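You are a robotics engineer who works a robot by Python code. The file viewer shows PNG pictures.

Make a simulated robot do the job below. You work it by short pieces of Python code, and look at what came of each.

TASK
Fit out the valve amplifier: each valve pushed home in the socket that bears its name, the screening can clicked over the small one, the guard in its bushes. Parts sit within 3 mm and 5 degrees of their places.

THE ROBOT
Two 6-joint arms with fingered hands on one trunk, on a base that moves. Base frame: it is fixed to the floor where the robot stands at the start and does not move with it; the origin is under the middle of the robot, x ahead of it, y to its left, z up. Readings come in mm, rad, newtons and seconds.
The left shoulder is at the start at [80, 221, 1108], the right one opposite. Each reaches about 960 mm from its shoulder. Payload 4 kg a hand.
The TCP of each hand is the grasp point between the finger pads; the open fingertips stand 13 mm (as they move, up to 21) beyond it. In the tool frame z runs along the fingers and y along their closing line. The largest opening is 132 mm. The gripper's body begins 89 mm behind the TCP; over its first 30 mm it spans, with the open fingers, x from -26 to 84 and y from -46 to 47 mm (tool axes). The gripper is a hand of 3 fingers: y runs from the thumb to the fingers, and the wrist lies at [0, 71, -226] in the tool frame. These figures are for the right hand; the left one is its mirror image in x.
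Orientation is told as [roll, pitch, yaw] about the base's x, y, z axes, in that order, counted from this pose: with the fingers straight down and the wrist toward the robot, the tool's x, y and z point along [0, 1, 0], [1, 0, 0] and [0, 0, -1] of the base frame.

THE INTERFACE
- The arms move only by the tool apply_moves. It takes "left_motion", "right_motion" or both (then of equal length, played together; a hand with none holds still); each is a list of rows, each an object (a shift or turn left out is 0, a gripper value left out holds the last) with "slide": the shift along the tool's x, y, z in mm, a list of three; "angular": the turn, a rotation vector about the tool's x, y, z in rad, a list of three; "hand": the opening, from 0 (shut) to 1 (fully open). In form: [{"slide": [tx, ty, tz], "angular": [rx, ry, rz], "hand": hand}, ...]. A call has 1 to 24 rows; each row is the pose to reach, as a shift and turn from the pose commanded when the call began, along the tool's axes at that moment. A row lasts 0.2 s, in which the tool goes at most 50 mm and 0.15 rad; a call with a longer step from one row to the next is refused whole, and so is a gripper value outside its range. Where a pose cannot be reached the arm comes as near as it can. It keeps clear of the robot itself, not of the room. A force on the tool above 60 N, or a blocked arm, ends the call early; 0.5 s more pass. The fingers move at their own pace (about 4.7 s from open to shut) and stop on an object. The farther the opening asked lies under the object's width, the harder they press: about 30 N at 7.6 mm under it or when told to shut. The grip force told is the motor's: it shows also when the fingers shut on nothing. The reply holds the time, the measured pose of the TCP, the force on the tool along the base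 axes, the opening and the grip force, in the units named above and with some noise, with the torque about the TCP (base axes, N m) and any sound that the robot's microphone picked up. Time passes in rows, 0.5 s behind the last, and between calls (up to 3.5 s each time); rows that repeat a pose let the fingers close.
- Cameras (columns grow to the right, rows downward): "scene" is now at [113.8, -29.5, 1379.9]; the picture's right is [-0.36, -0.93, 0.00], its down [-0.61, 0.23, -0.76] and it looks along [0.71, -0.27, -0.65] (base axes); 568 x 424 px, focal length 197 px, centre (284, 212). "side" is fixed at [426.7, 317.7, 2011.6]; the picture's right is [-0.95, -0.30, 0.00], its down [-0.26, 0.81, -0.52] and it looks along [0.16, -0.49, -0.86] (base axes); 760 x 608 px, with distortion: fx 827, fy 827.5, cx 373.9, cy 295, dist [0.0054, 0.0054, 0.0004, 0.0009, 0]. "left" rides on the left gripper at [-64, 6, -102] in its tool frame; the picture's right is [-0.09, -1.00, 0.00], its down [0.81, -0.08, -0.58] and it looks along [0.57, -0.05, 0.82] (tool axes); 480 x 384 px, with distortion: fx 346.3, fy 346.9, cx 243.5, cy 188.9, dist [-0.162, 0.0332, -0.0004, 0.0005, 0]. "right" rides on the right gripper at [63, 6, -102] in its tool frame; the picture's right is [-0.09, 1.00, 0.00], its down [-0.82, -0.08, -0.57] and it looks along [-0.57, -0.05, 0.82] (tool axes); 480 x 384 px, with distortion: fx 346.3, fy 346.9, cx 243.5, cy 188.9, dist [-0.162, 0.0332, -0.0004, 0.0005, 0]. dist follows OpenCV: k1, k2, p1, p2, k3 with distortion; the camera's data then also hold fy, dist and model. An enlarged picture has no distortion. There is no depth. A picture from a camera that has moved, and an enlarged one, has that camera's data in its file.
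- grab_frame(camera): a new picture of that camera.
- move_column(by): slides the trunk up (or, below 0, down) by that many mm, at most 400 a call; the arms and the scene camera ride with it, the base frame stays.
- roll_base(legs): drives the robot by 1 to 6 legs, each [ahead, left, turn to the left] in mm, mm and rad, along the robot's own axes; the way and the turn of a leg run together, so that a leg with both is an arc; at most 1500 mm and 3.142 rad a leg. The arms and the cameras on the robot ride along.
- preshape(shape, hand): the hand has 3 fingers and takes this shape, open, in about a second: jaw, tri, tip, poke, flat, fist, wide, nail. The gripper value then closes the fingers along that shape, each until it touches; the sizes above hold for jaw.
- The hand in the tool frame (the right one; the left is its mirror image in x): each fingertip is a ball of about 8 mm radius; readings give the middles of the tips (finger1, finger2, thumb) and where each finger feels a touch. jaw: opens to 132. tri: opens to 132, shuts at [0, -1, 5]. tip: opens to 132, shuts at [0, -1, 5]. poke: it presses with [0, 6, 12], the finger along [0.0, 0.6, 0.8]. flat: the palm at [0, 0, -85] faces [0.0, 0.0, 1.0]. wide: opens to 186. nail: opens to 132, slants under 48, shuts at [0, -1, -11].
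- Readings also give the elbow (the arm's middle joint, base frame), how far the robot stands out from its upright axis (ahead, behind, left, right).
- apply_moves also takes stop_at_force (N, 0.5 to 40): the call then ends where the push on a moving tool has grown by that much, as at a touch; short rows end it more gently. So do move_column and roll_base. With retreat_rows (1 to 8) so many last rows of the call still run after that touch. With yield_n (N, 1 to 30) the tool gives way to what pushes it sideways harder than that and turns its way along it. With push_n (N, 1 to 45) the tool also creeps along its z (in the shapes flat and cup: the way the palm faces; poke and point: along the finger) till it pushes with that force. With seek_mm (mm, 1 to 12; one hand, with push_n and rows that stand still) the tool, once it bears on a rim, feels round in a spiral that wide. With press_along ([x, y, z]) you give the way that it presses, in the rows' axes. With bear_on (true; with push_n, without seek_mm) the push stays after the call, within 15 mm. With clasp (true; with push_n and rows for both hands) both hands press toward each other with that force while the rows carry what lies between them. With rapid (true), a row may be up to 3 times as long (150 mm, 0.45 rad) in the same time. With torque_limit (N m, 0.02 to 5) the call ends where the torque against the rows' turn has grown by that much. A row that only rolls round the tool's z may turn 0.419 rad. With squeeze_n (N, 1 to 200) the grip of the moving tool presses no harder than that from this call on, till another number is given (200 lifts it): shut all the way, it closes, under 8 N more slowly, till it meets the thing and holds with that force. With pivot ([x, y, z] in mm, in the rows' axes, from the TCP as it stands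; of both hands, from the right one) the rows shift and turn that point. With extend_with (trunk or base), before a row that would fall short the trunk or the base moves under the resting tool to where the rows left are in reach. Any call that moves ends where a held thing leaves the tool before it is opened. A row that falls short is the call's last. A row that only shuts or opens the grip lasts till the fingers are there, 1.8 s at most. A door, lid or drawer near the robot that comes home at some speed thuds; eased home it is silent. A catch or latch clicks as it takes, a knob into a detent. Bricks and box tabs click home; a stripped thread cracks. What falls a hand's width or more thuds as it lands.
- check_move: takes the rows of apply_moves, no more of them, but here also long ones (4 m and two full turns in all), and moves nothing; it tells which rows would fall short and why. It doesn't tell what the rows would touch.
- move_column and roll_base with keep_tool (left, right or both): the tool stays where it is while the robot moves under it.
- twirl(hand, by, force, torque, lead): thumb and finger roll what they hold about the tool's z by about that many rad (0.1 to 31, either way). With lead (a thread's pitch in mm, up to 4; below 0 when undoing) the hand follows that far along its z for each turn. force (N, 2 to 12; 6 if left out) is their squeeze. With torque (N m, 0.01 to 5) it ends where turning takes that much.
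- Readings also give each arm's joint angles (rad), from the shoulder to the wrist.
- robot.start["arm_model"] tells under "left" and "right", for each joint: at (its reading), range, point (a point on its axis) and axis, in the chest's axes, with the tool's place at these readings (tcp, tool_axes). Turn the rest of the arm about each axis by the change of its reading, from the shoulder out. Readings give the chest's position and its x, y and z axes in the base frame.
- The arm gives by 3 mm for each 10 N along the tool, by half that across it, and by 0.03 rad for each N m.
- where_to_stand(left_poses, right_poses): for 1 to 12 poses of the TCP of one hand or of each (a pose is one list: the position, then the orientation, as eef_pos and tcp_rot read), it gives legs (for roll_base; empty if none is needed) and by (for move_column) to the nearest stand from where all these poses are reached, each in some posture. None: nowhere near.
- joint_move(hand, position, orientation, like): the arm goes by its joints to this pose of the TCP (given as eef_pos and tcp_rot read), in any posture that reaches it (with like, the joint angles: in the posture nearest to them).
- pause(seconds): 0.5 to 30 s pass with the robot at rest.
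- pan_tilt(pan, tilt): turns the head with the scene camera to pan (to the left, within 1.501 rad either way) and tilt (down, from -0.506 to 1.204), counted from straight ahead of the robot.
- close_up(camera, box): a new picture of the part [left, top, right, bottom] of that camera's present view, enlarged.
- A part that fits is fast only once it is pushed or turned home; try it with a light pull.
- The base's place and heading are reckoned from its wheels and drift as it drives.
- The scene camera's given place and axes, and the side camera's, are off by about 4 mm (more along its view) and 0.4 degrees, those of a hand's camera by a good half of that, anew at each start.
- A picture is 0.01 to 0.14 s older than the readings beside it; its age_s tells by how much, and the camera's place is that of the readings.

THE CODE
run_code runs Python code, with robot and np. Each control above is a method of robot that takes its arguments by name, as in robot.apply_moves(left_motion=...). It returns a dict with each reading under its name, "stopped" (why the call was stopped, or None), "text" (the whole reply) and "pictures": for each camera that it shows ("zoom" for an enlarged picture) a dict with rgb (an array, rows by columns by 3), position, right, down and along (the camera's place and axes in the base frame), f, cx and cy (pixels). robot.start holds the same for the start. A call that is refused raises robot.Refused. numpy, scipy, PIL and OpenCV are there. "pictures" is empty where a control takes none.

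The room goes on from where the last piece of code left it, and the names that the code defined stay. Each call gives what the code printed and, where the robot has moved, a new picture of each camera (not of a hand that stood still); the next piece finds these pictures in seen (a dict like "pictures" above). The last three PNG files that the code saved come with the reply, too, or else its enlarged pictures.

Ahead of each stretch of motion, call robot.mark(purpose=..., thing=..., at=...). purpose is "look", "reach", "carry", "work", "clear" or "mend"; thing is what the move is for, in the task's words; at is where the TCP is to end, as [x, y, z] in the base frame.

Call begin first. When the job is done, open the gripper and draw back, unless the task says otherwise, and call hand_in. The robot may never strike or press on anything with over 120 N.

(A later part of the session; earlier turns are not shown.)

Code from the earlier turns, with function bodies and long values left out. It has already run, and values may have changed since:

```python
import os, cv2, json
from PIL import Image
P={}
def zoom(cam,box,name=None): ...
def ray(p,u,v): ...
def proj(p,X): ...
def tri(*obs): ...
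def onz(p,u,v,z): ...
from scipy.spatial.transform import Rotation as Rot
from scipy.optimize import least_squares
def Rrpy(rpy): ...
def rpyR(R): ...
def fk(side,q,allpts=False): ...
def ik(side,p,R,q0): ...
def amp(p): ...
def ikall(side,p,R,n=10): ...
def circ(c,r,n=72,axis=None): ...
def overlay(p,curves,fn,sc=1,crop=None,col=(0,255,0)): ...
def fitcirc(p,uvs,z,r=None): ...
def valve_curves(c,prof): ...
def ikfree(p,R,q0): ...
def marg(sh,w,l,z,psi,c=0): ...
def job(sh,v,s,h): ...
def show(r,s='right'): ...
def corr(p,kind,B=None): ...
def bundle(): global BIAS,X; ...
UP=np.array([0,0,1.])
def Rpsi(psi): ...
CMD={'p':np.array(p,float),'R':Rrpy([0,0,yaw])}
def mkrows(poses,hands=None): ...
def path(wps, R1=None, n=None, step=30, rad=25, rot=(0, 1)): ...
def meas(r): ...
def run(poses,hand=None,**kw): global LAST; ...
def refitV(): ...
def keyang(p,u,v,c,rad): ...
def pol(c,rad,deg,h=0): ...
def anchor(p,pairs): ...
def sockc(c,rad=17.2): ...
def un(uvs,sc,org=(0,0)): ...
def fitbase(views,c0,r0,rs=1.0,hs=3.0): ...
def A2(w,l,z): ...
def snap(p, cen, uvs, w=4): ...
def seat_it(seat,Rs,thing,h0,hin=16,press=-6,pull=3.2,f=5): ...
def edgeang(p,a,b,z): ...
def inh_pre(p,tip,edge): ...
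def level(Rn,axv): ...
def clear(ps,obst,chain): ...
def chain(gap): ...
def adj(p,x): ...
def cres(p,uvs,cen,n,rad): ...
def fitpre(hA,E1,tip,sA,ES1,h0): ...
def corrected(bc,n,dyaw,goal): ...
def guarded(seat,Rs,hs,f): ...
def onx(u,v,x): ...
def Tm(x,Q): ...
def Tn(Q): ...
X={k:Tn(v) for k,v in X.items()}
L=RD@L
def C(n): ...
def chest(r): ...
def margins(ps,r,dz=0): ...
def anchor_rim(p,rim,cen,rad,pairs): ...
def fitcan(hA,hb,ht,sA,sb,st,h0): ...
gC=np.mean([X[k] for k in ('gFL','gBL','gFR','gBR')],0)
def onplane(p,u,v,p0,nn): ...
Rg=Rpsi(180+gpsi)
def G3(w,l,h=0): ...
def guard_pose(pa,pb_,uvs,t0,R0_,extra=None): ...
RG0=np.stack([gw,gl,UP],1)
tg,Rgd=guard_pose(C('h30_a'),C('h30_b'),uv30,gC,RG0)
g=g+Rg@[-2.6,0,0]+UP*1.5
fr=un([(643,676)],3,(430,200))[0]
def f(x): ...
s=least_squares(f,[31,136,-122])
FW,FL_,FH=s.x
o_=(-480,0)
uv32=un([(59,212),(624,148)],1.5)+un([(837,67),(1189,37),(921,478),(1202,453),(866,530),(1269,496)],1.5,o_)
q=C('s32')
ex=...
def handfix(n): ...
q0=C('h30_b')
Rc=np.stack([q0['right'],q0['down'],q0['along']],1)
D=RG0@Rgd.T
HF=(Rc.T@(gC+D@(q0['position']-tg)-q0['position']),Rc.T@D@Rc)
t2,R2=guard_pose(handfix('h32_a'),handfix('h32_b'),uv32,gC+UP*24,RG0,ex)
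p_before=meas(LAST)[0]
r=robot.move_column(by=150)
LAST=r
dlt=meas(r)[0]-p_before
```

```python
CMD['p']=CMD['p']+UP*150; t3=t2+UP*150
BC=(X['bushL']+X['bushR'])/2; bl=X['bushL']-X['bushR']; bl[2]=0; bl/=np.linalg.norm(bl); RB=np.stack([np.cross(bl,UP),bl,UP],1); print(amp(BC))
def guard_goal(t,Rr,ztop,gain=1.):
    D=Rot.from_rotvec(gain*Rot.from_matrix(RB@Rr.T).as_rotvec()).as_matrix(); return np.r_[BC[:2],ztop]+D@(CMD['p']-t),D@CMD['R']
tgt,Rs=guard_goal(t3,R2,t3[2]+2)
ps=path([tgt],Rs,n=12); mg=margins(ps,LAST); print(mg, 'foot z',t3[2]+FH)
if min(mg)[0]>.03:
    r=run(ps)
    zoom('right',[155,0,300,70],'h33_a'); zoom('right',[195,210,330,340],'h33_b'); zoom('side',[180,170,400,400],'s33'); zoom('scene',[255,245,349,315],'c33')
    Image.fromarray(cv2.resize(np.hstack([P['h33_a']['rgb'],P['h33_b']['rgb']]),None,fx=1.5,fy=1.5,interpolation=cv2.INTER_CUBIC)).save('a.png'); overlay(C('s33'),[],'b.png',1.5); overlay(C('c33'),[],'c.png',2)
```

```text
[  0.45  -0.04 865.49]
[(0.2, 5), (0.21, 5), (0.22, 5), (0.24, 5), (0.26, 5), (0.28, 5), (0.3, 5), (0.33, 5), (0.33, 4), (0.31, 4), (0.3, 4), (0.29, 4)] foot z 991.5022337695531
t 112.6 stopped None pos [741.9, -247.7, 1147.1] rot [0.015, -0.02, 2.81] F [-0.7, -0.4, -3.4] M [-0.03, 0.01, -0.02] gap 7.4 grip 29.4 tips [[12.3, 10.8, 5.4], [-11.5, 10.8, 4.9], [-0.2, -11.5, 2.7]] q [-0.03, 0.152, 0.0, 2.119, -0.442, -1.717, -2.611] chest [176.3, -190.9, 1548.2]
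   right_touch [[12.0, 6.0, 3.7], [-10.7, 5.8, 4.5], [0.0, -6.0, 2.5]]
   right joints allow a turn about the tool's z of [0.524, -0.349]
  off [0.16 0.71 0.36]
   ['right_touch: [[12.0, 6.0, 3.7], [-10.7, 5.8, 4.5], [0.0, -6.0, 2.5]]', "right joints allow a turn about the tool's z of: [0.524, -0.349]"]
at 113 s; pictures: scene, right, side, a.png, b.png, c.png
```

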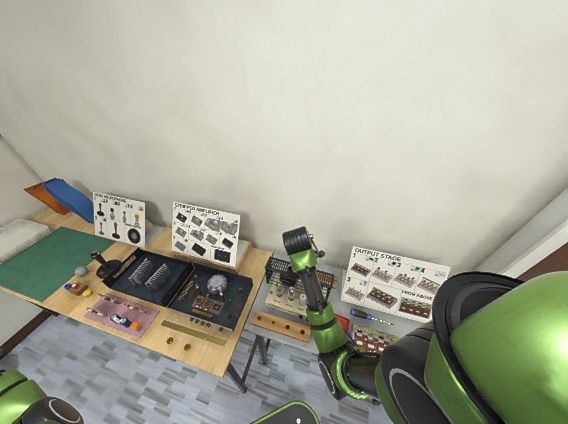

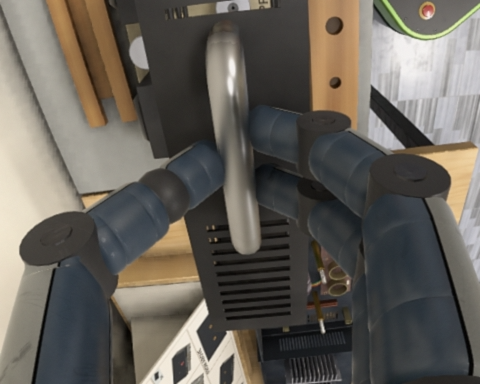

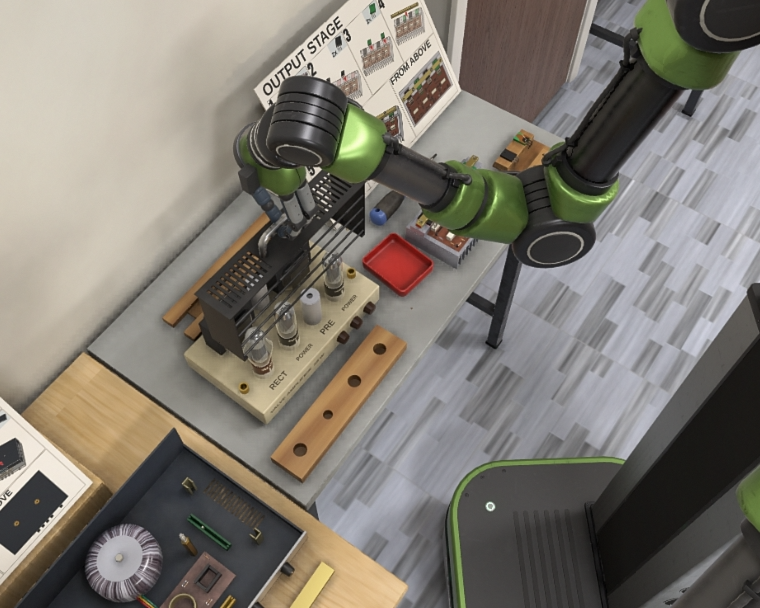

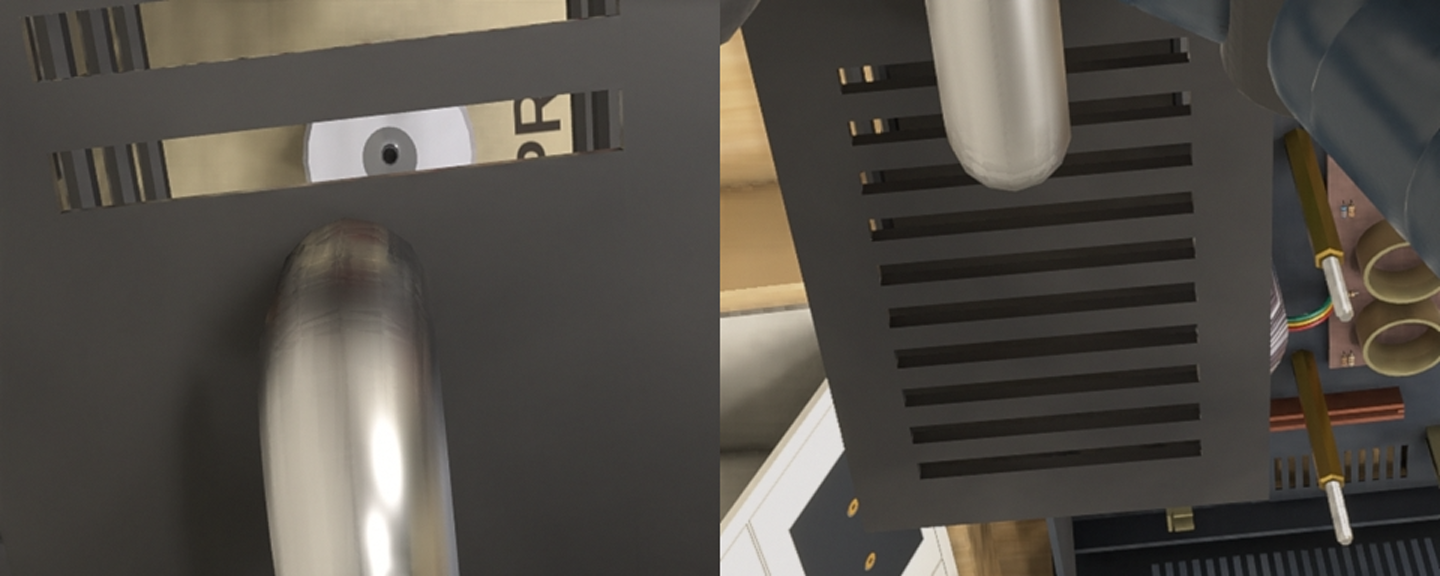

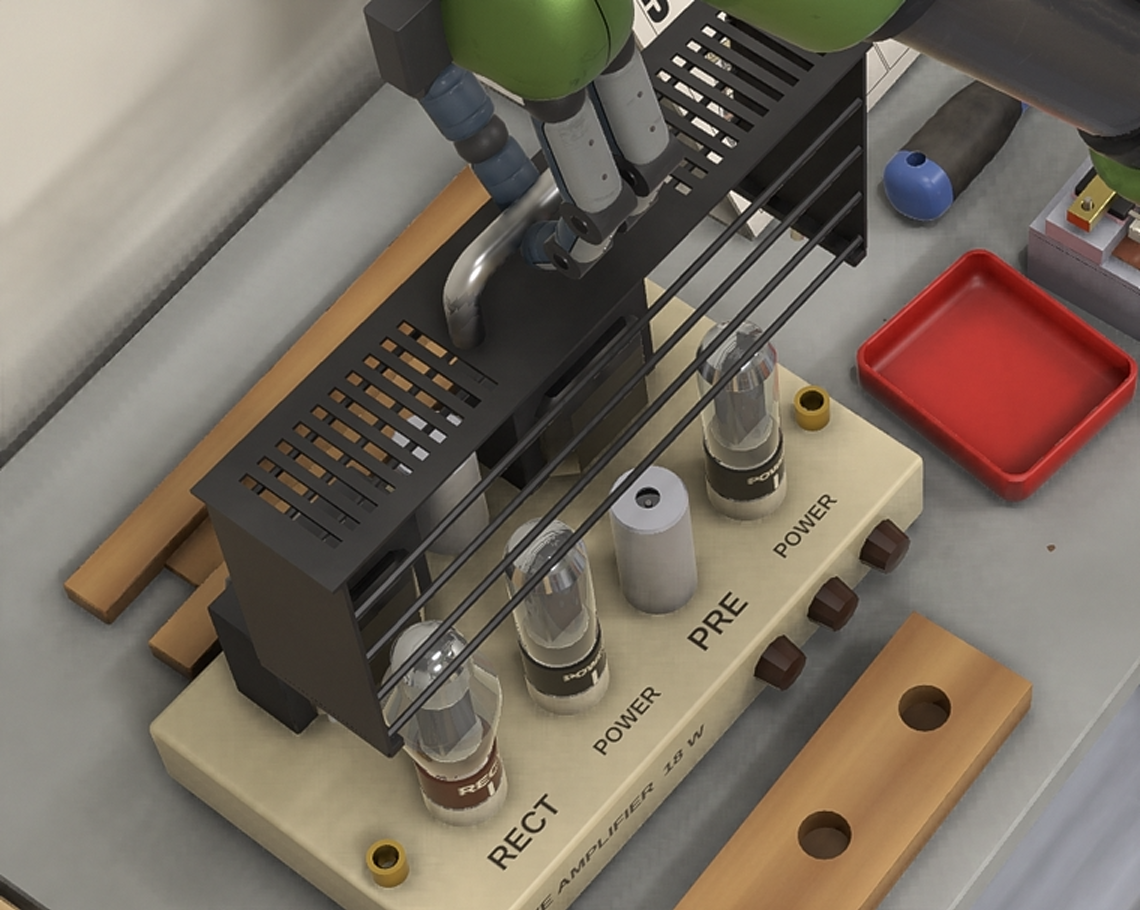

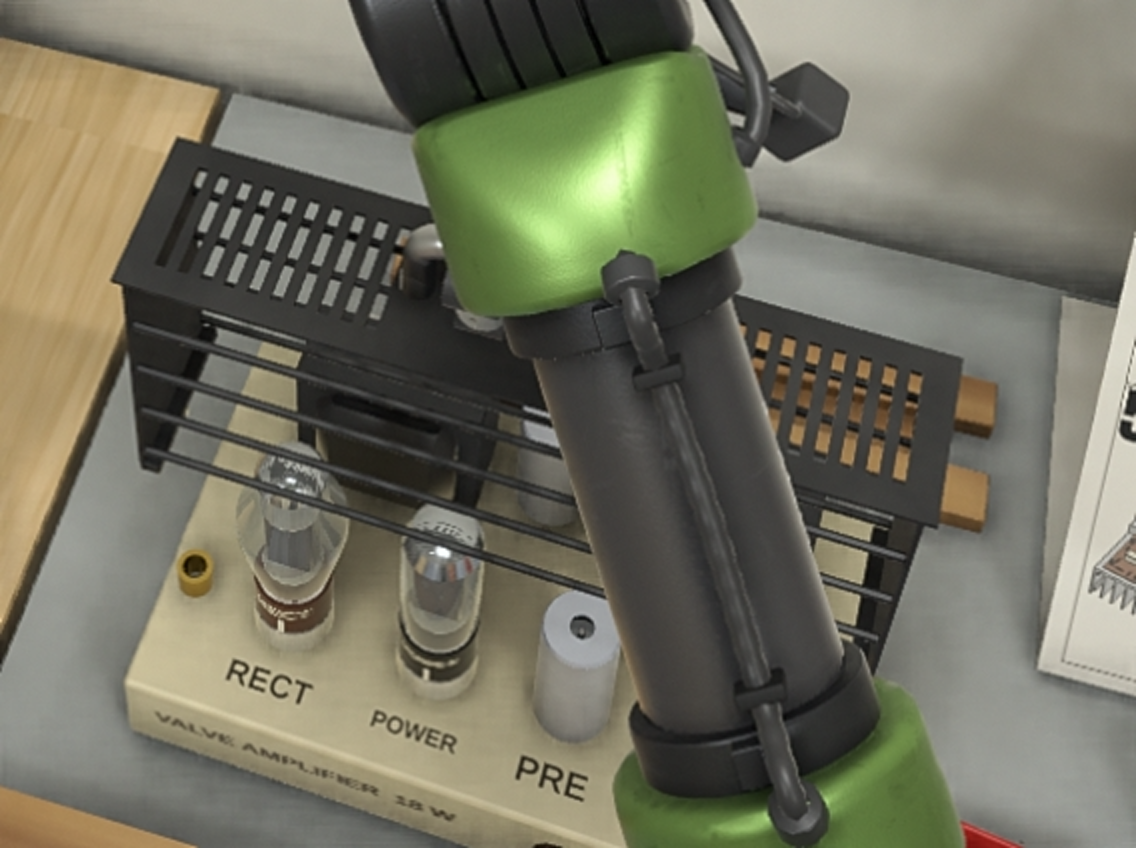

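```python
GP={'tFL':(-30.9,139.8,0),'tBL':(30.9,139.8,0),'tFR':(-30.9,-139.8,0),'tBR':(30.9,-139.8,0),'fFL':(-FW,FL_,FH),'fBL':(FW,FL_,FH),'fFR':(-FW,-FL_,FH)}
def gfit(ob,ztop):
    t0=np.r_[BC[:2],ztop]
    def f(x):
        Rr=RB@Rot.from_rotvec(x[3:]).as_matrix(); t=t0+RB@x[:3]
        return np.concatenate([(proj(p_,t+Rr@np.array(GP[k]))[0]-uv)/sg for p_,k,uv,sg in ob])
    s=least_squares(f,np.zeros(6)); x=s.x; Rr=RB@Rot.from_rotvec(x[3:]).as_matrix(); t=t0+RB@x[:3]
    print('top',RB.T@(t-BC),'rot',np.degrees(x[3:]),'res',s.fun)
    for sg,k in ((1,'bushL'),(-1,'bushR')): print(k,'pin tip',RB.T@(t+Rr@[0,sg*131.55,FH-11]-X[k]))
    return t,Rr
canT=np.r_[X['PRE'][:2],918.6]
cA=anchor(C('c33'),[(X['bushL'],un([(195,566)],2)[0]),(canT,un([(582,626)],2)[0])]); sA=C('s33')
print(proj(sA,[X['bushL'],X['bushR'],canT])*1.5)
ob=[(sA,k,un([uv],1.5)[0],1.) for k,uv in [('tFL',(334,591)),('tBL',(190,491)),('fFL',(392,758)),('fFR',(867,254))]]+[(cA,k,un([uv],2)[0],1.) for k,uv in [('tFL',(111,280)),('tBL',(179,137)),('tFR',(938,526)),('tBR',(963,358)),('fFL',(140,468))]]
t4,R4=gfit(ob,1116)
```

```text
anchor [ 0.12 -0.13  0.03] 0.42464782712633564
[[386.11 856.39]
 [811.89 400.16]
 [647.34 496.93]]
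top [  0.11  -0.24 249.72] rot [ 0.35 -0.3   0.54] res [-0.34 -0.25  0.65 -0.94  0.67 -0.44 -0.44  0.41  0.17 -0.18 -0.8   0.43
 -1.17 -0.29 -1.    0.17  1.13  0.29]
bushL pin tip [ -0.42   0.57 117.05]
bushR pin tip [  2.05   0.62 113.77]
at 113 s; pictures: none, as the robot has not moved
```

```python
ztop=BC[2]-FH
seat,Rs=guard_goal(t4,R4,ztop); print(seat,CMD['p']-seat)
robot.mark(purpose='carry',thing='guard',at=list(seat))
r=run(path([seat+UP*100],Rs,n=3))
r=guarded(seat,Rs,list(np.arange(95,19,-5.))+[17],4)
zoom('side',[200,325,325,425],'s34a'); zoom('side',[275,200,400,300],'s34b'); zoom('scene',[255,250,349,320],'c34')
overlay(C('s34a'),[],'a.png',1.5); overlay(C('s34b'),[],'b.png',1.5); overlay(C('c34'),[],'c.png',2)
```

```text
[ 741.95 -248.01 1020.33] [ -0.2   -0.4  126.41]
t 113.6 stopped None pos [742.1, -248.7, 1119.3] rot [0.015, -0.024, 2.799] F [-0.7, 0.4, -3.2] M [-0.01, 0.01, 0.01] gap 7.8 grip 30.0 tips [[12.3, 10.8, 5.4], [-11.5, 10.8, 4.9], [-0.2, -11.5, 2.7]] q [-0.031, 0.117, 0.0, 2.073, -0.443, -1.653, -2.569] chest [176.4, -190.9, 1548.2]
   right_touch [[12.4, 5.4, 4.4], [-12.1, 5.5, 3.9], [0.1, -6.4, 3.1]]
   right joints allow a turn about the tool's z of [0.698, -0.349]
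  off [ 0.15 -0.69 -1.03]
   ['right_touch: [[12.4, 5.4, 4.4], [-12.1, 5.5, 3.9], [0.1, -6.4, 3.1]]', "right joints allow a turn about the tool's z of: [0.698, -0.349]"]
t 117.4 stopped None pos [742.2, -247.5, 1036.9] rot [0.015, -0.024, 2.799] F [0.2, -0.4, -2.9] M [0.04, 0.0, -0.02] gap 7.8 grip 30.3 tips [[12.3, 10.8, 5.4], [-11.5, 10.8, 4.9], [-0.2, -11.5, 2.7]] q [-0.035, 0.035, 0.0, 1.911, -0.449, -1.433, -2.463] chest [176.3, -191.0, 1548.2]
   right_touch [[11.6, 5.7, 4.2], [-11.3, 6.3, 4.0], [0.3, -5.7, 3.1]]
   right joints allow a turn about the tool's z of [1.047, -0.524]
  off [ 0.25  0.51 -0.43]
   ['right_touch: [[11.6, 5.7, 4.2], [-11.3, 6.3, 4.0], [0.3, -5.7, 3.1]]', "right joints allow a turn about the tool's z of: [1.047, -0.524]"]
height [ 0.25  0.51 16.57]
at 117 s; pictures: scene, right, side, a.png, b.png, c.png
```

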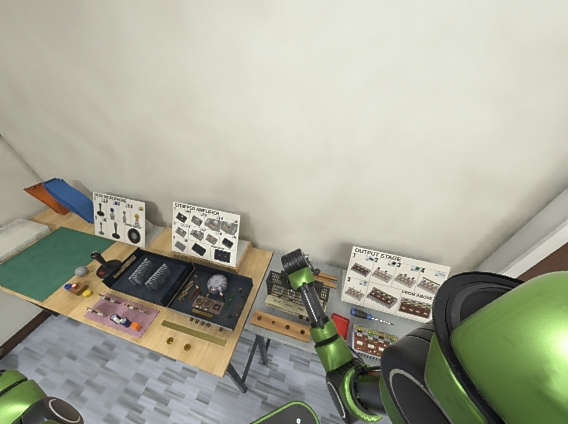

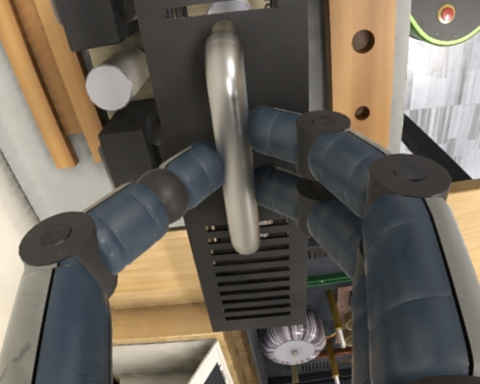

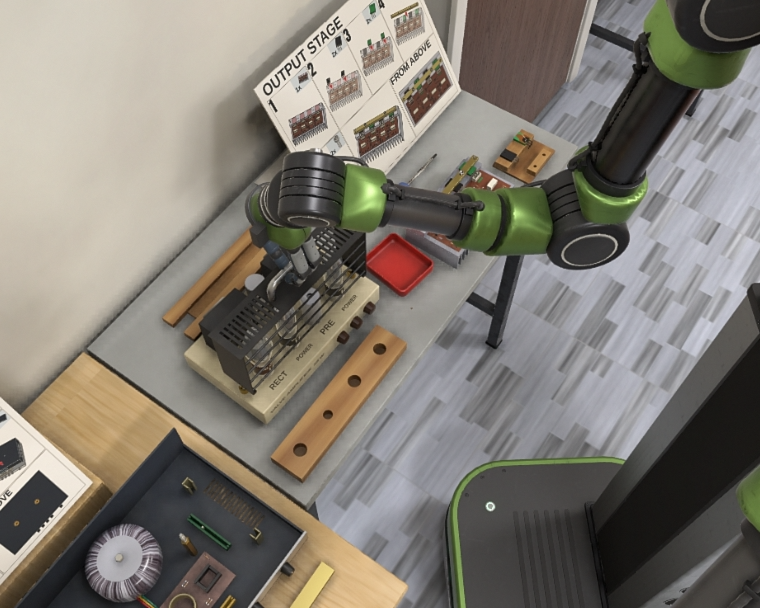

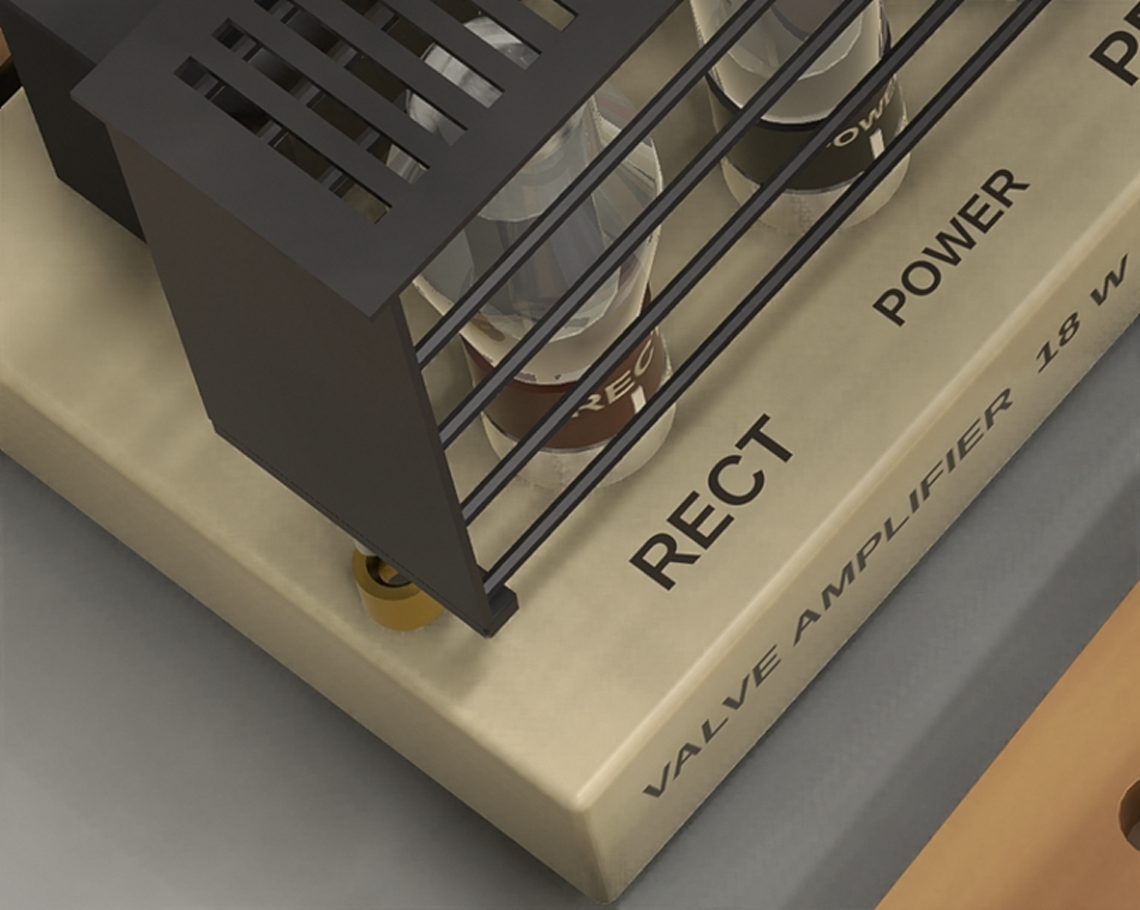

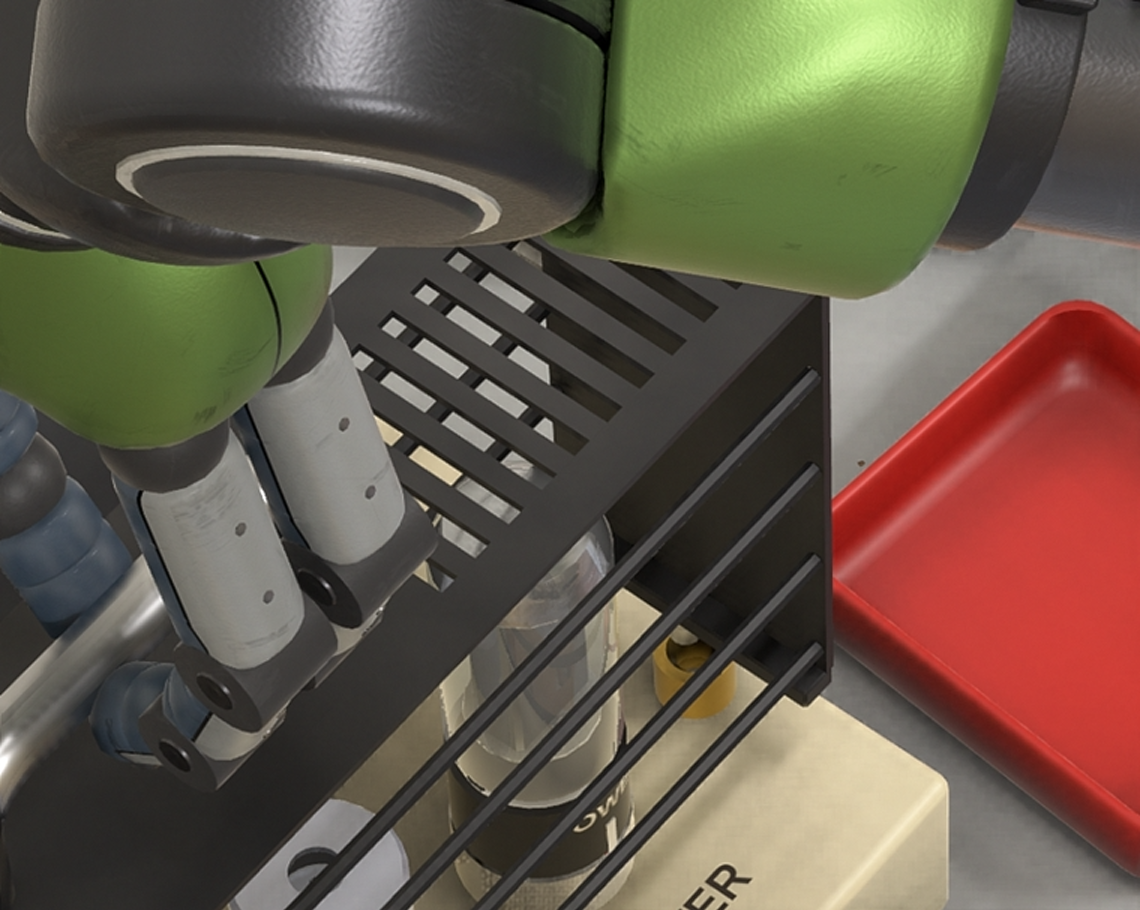

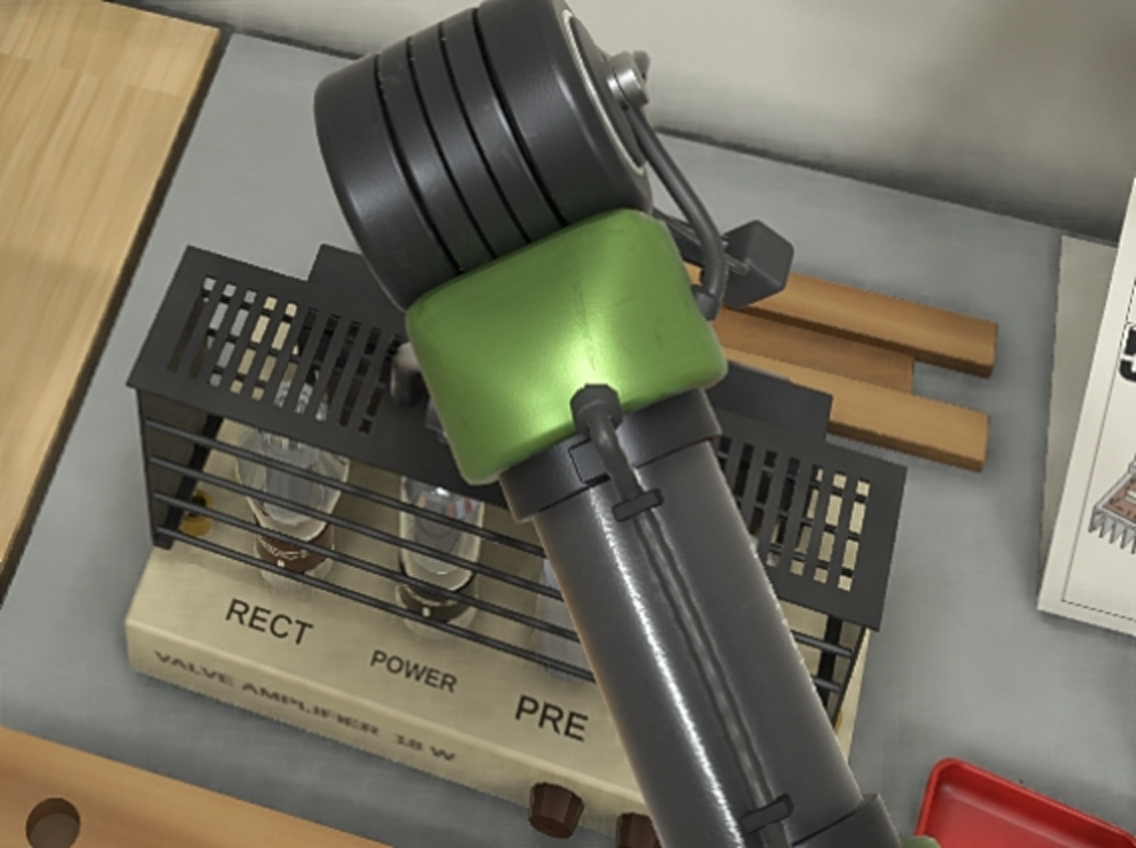

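```python
ref=[onz(cA,u,v,z) for (u,v),z in zip(un([(1038,668),(219,89)],2),(800,795))]
cB=anchor(C('c34'),list(zip(ref,un([(1037,607),(219,28)],2))))
ob=[(C('s34a'),k,un([uv],1.5)[0],1.) for k,uv in [('tFL',(372,317)),('tBL',(71,93)),('fFL',(489,638)),('fBL',(217,433))]]+[(C('s34b'),'fFR',un([(831,681)],1.5)[0],1.)]+[(cB,k,un([uv],2)[0],1.) for k,uv in [('tFL',(126,383)),('tBL',(189,245)),('tFR',(880,630)),('tBR',(908,466)),('fFL',(153,546))]]
t5,R5=gfit(ob,ztop+17)
print('bush centres seen',RB.T@(onz(C('s_sockL'),118,484,X['bushL'][2])-X['bushL']),RB.T@(onz(C('s_sockR'),482,102,X['bushR'][2])-X['bushR']))
```

```text
anchor [-0.09 -0.2   0.01] 0.3813251410417706
top [  0.01   1.53 139.98] rot [ 0.24 -0.33 -0.21] res [-0.63 -0.28  0.63  0.01  0.91 -0.03  1.15 -1.12 -1.17  0.67 -0.01 -0.16
 -0.48 -0.08 -1.87 -0.67 -1.58  0.73  0.46 -1.07]
bushL pin tip [1.26 2.08 7.06]
bushR pin tip [0.29 2.12 4.28]
bush centres seen [-0.1  -0.03 -0.  ] [ 0.02 -0.03  0.  ]
at 117 s; pictures: none, as the robot has not moved
```

```python
seat,Rs=guard_goal(t5,R5,ztop); seat=seat+L*.3
robot.mark(purpose='carry',thing='guard',at=list(seat))
r=run(path([seat+UP*14.5],Rs,n=2))
r=guarded(seat,Rs,[12,10,8,6,4,2,0],5)
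zoom('side',[200,325,325,425],'s35a'); zoom('side',[275,200,400,300],'s35b'); zoom('scene',[255,250,349,320],'c35')
overlay(C('s35a'),[],'a.png',1.5); overlay(C('s35b'),[],'b.png',1.5); overlay(C('c35'),[],'c.png',2)
```

```text
t 118.1 stopped None pos [741.8, -249.0, 1033.6] rot [0.021, -0.033, 2.796] F [-0.5, 0.6, -2.1] M [0.03, 0.02, 0.01] gap 7.8 grip 30.0 tips [[12.3, 10.8, 5.4], [-11.5, 10.8, 4.9], [-0.2, -11.5, 2.7]] q [-0.031, 0.037, 0.0, 1.904, -0.445, -1.436, -2.466] chest [176.4, -190.9, 1548.2]
   right_touch [[12.2, 5.6, 4.0], [-10.6, 6.4, 4.5], [0.6, -6.1, 3.1]]
   right joints allow a turn about the tool's z of [1.047, -0.349]
  off [ 0.05  0.1  -1.57]
   ['right_touch: [[12.2, 5.6, 4.0], [-10.6, 6.4, 4.5], [0.6, -6.1, 3.1]]', "right joints allow a turn about the tool's z of: [1.047, -0.349]"]
t 120.1 stopped None pos [741.8, -250.3, 1021.1] rot [0.021, -0.033, 2.796] F [0.5, 0.1, -3.3] M [-0.01, -0.01, 0.02] gap 7.8 grip 30.2 tips [[12.3, 10.8, 5.4], [-11.5, 10.8, 4.9], [-0.2, -11.5, 2.7]] q [-0.028, 0.026, 0.0, 1.873, -0.445, -1.398, -2.45] chest [176.3, -191.0, 1548.2]
   right_touch [[11.7, 5.9, 3.9], [-11.1, 6.0, 4.5], [0.2, -5.5, 2.6]]
   right joints allow a turn about the tool's z of [1.047, -0.524]
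  off [ 0.05 -1.2   0.43]
   ['right_touch: [[11.7, 5.9, 3.9], [-11.1, 6.0, 4.5], [0.2, -5.5, 2.6]]', "right joints allow a turn about the tool's z of: [1.047, -0.524]"]
height [ 0.05 -1.2   0.43]
at 120 s; pictures: scene, right, side, a.png, b.png, c.png
```

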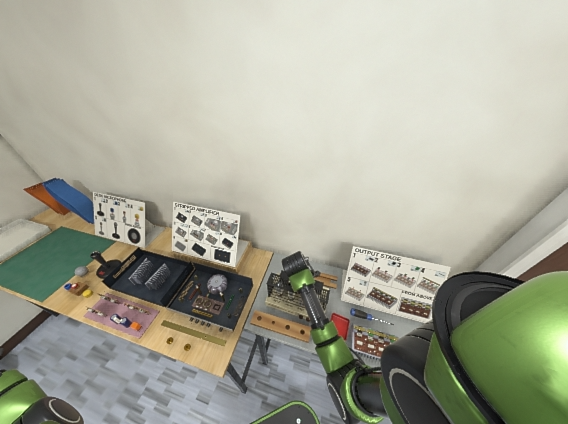

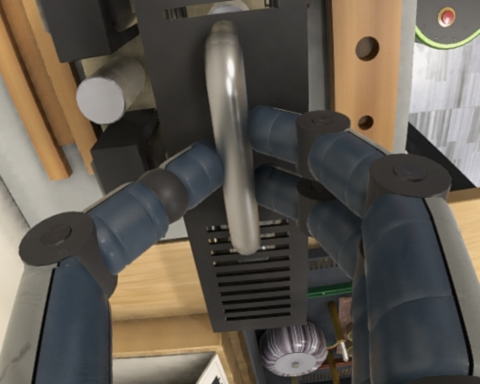

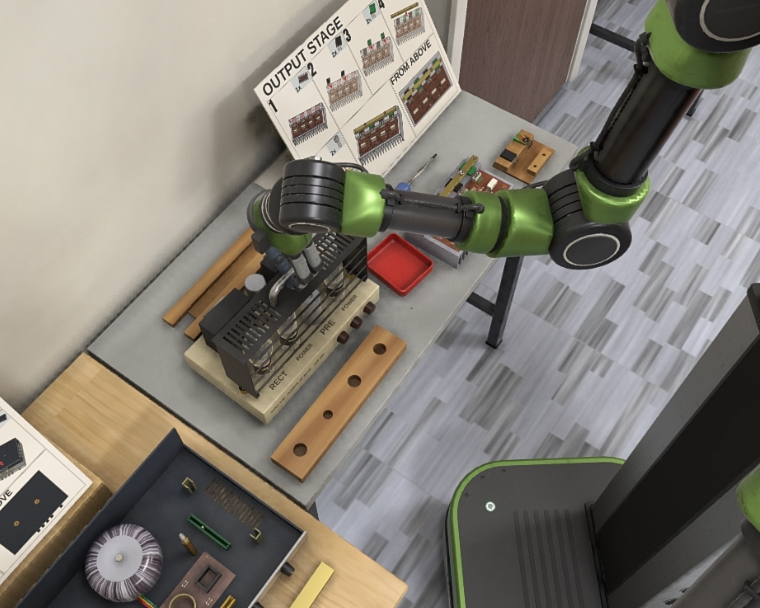

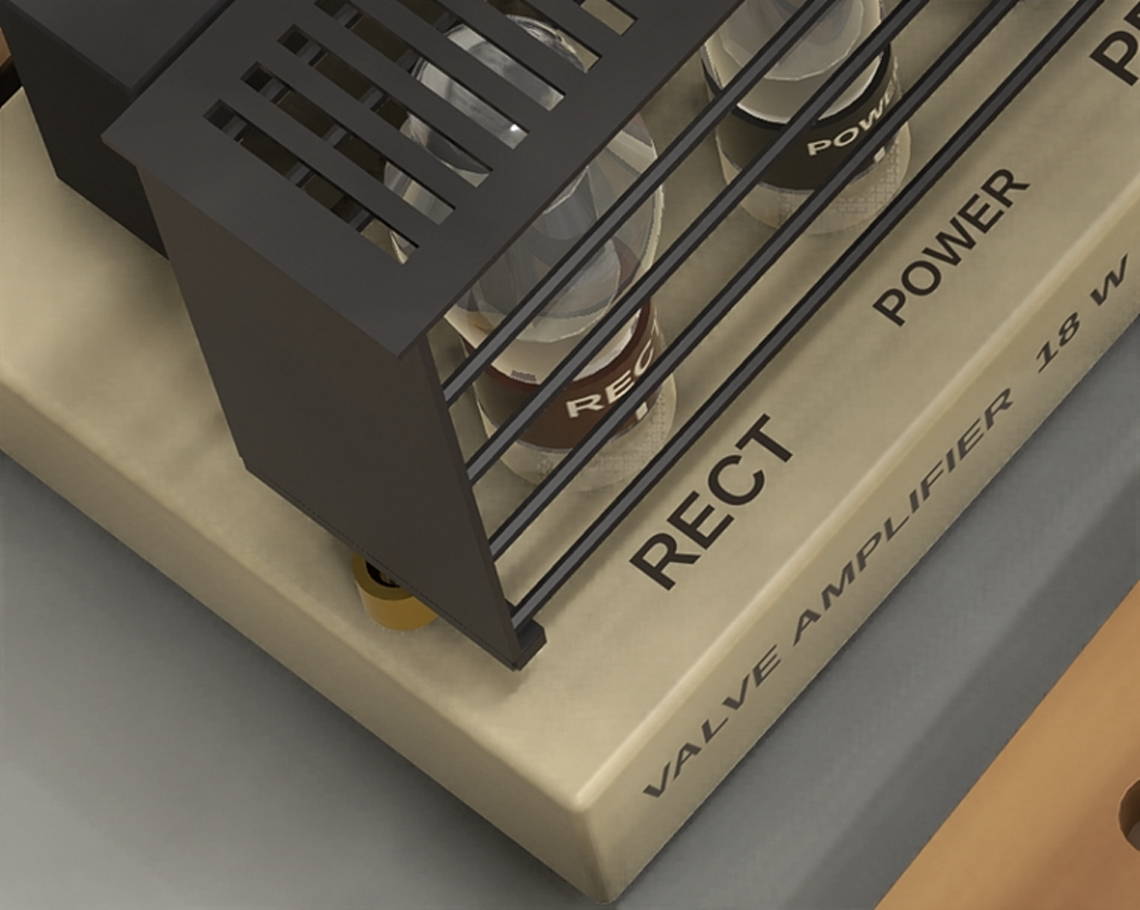

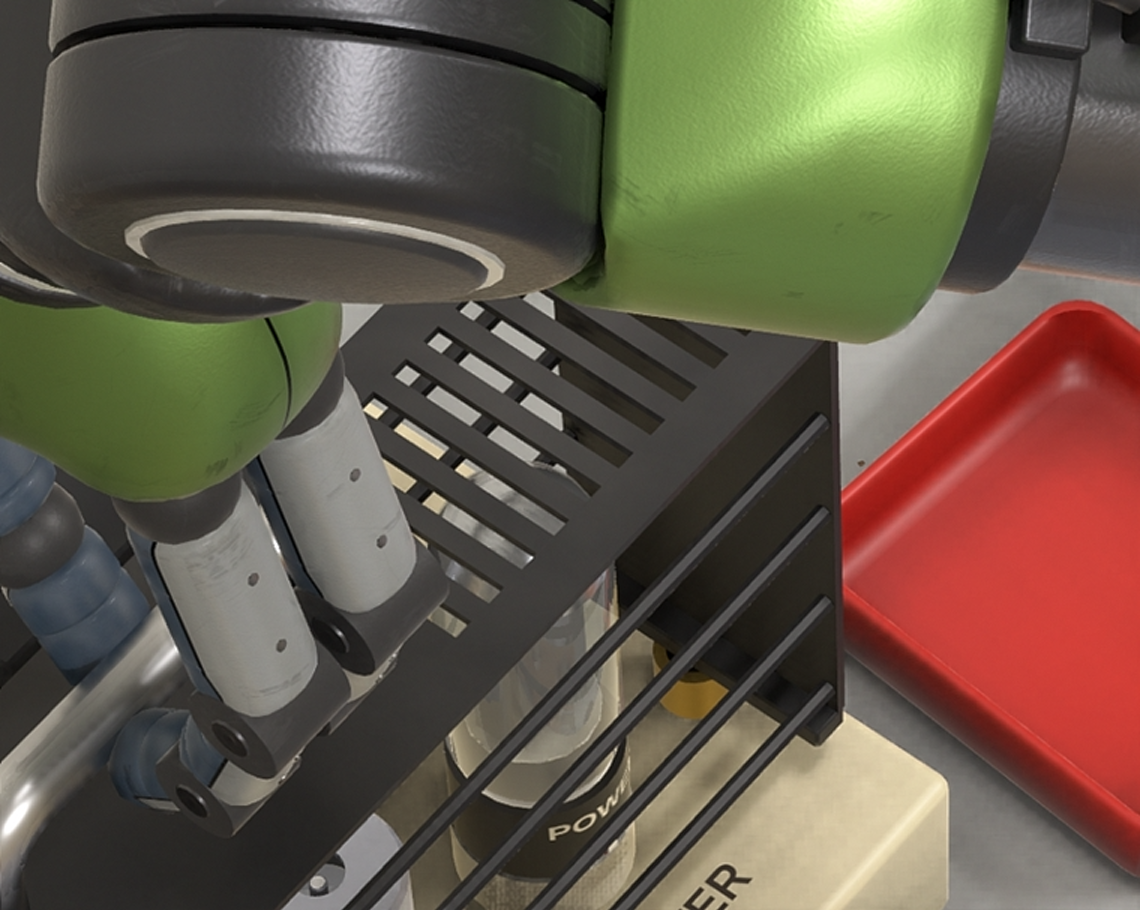

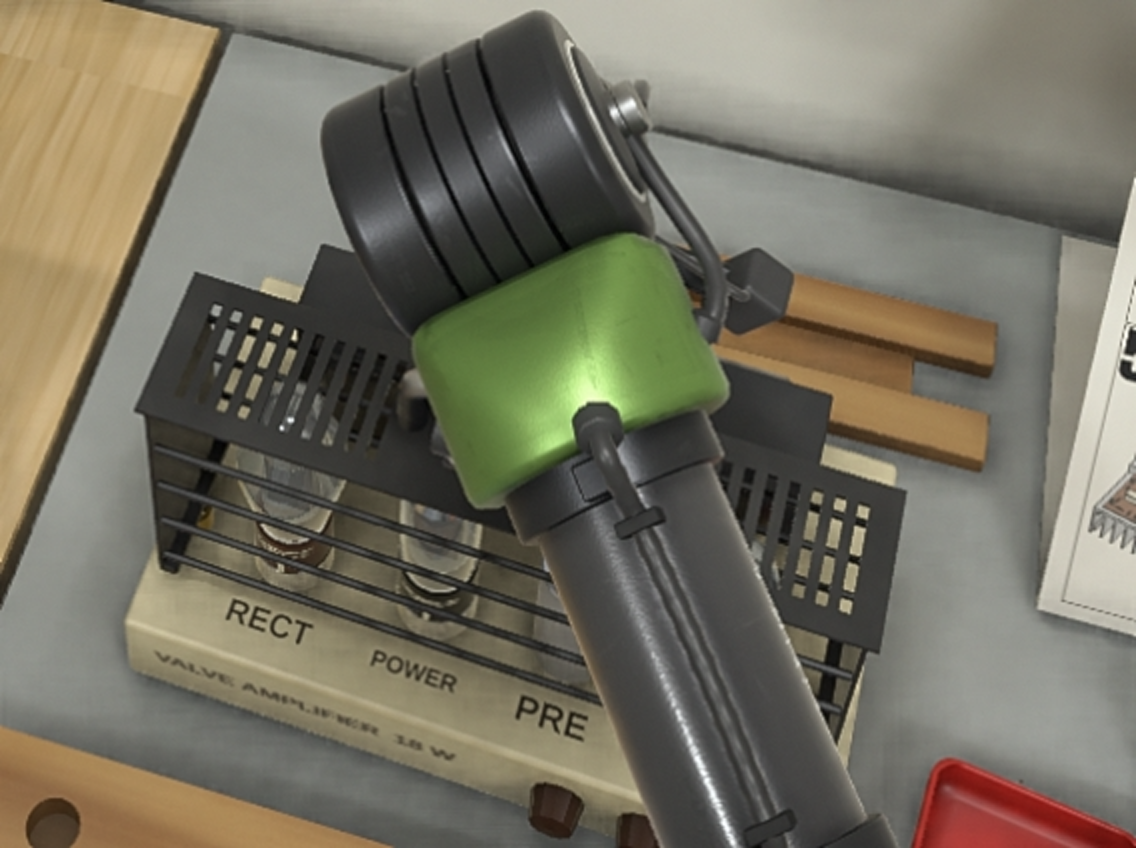

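```python
robot.mark(purpose='work',thing='guard',at=list(seat-UP*2))
r=guarded(seat,Rs,[-1.5,-3,-4.5,-6,-7.5,-9],14)
zoom('side',[200,325,325,425],'s36a'); zoom('side',[275,200,400,300],'s36b'); zoom('scene',[255,250,349,320],'c36')
overlay(C('s36a'),[],'a.png',1.5); overlay(C('s36b'),[],'b.png',1.5); overlay(C('c36'),[],'c.png',2)
```

```text
t 121.9 stopped None pos [741.1, -249.1, 1010.5] rot [0.021, -0.033, 2.796] F [0.8, 0.3, -2.4] M [0.0, -0.02, -0.02] gap 4.4 grip 24.5 tips [[11.6, 0.9, 1.0], [-11.8, 0.7, 1.0], [-0.4, -1.8, -1.1]] q [-0.03, 0.021, 0.0, 1.852, -0.449, -1.374, -2.436] chest [176.7, -191.1, 1548.1]
   right joints allow a turn about the tool's z of [1.047, -0.524]
  off [-0.65  0.   -1.17]
   ["right joints allow a turn about the tool's z of: [1.047, -0.524]"]
height [ -0.65   0.   -10.17]
at 122 s; pictures: scene, right, side, a.png, b.png, c.png
```

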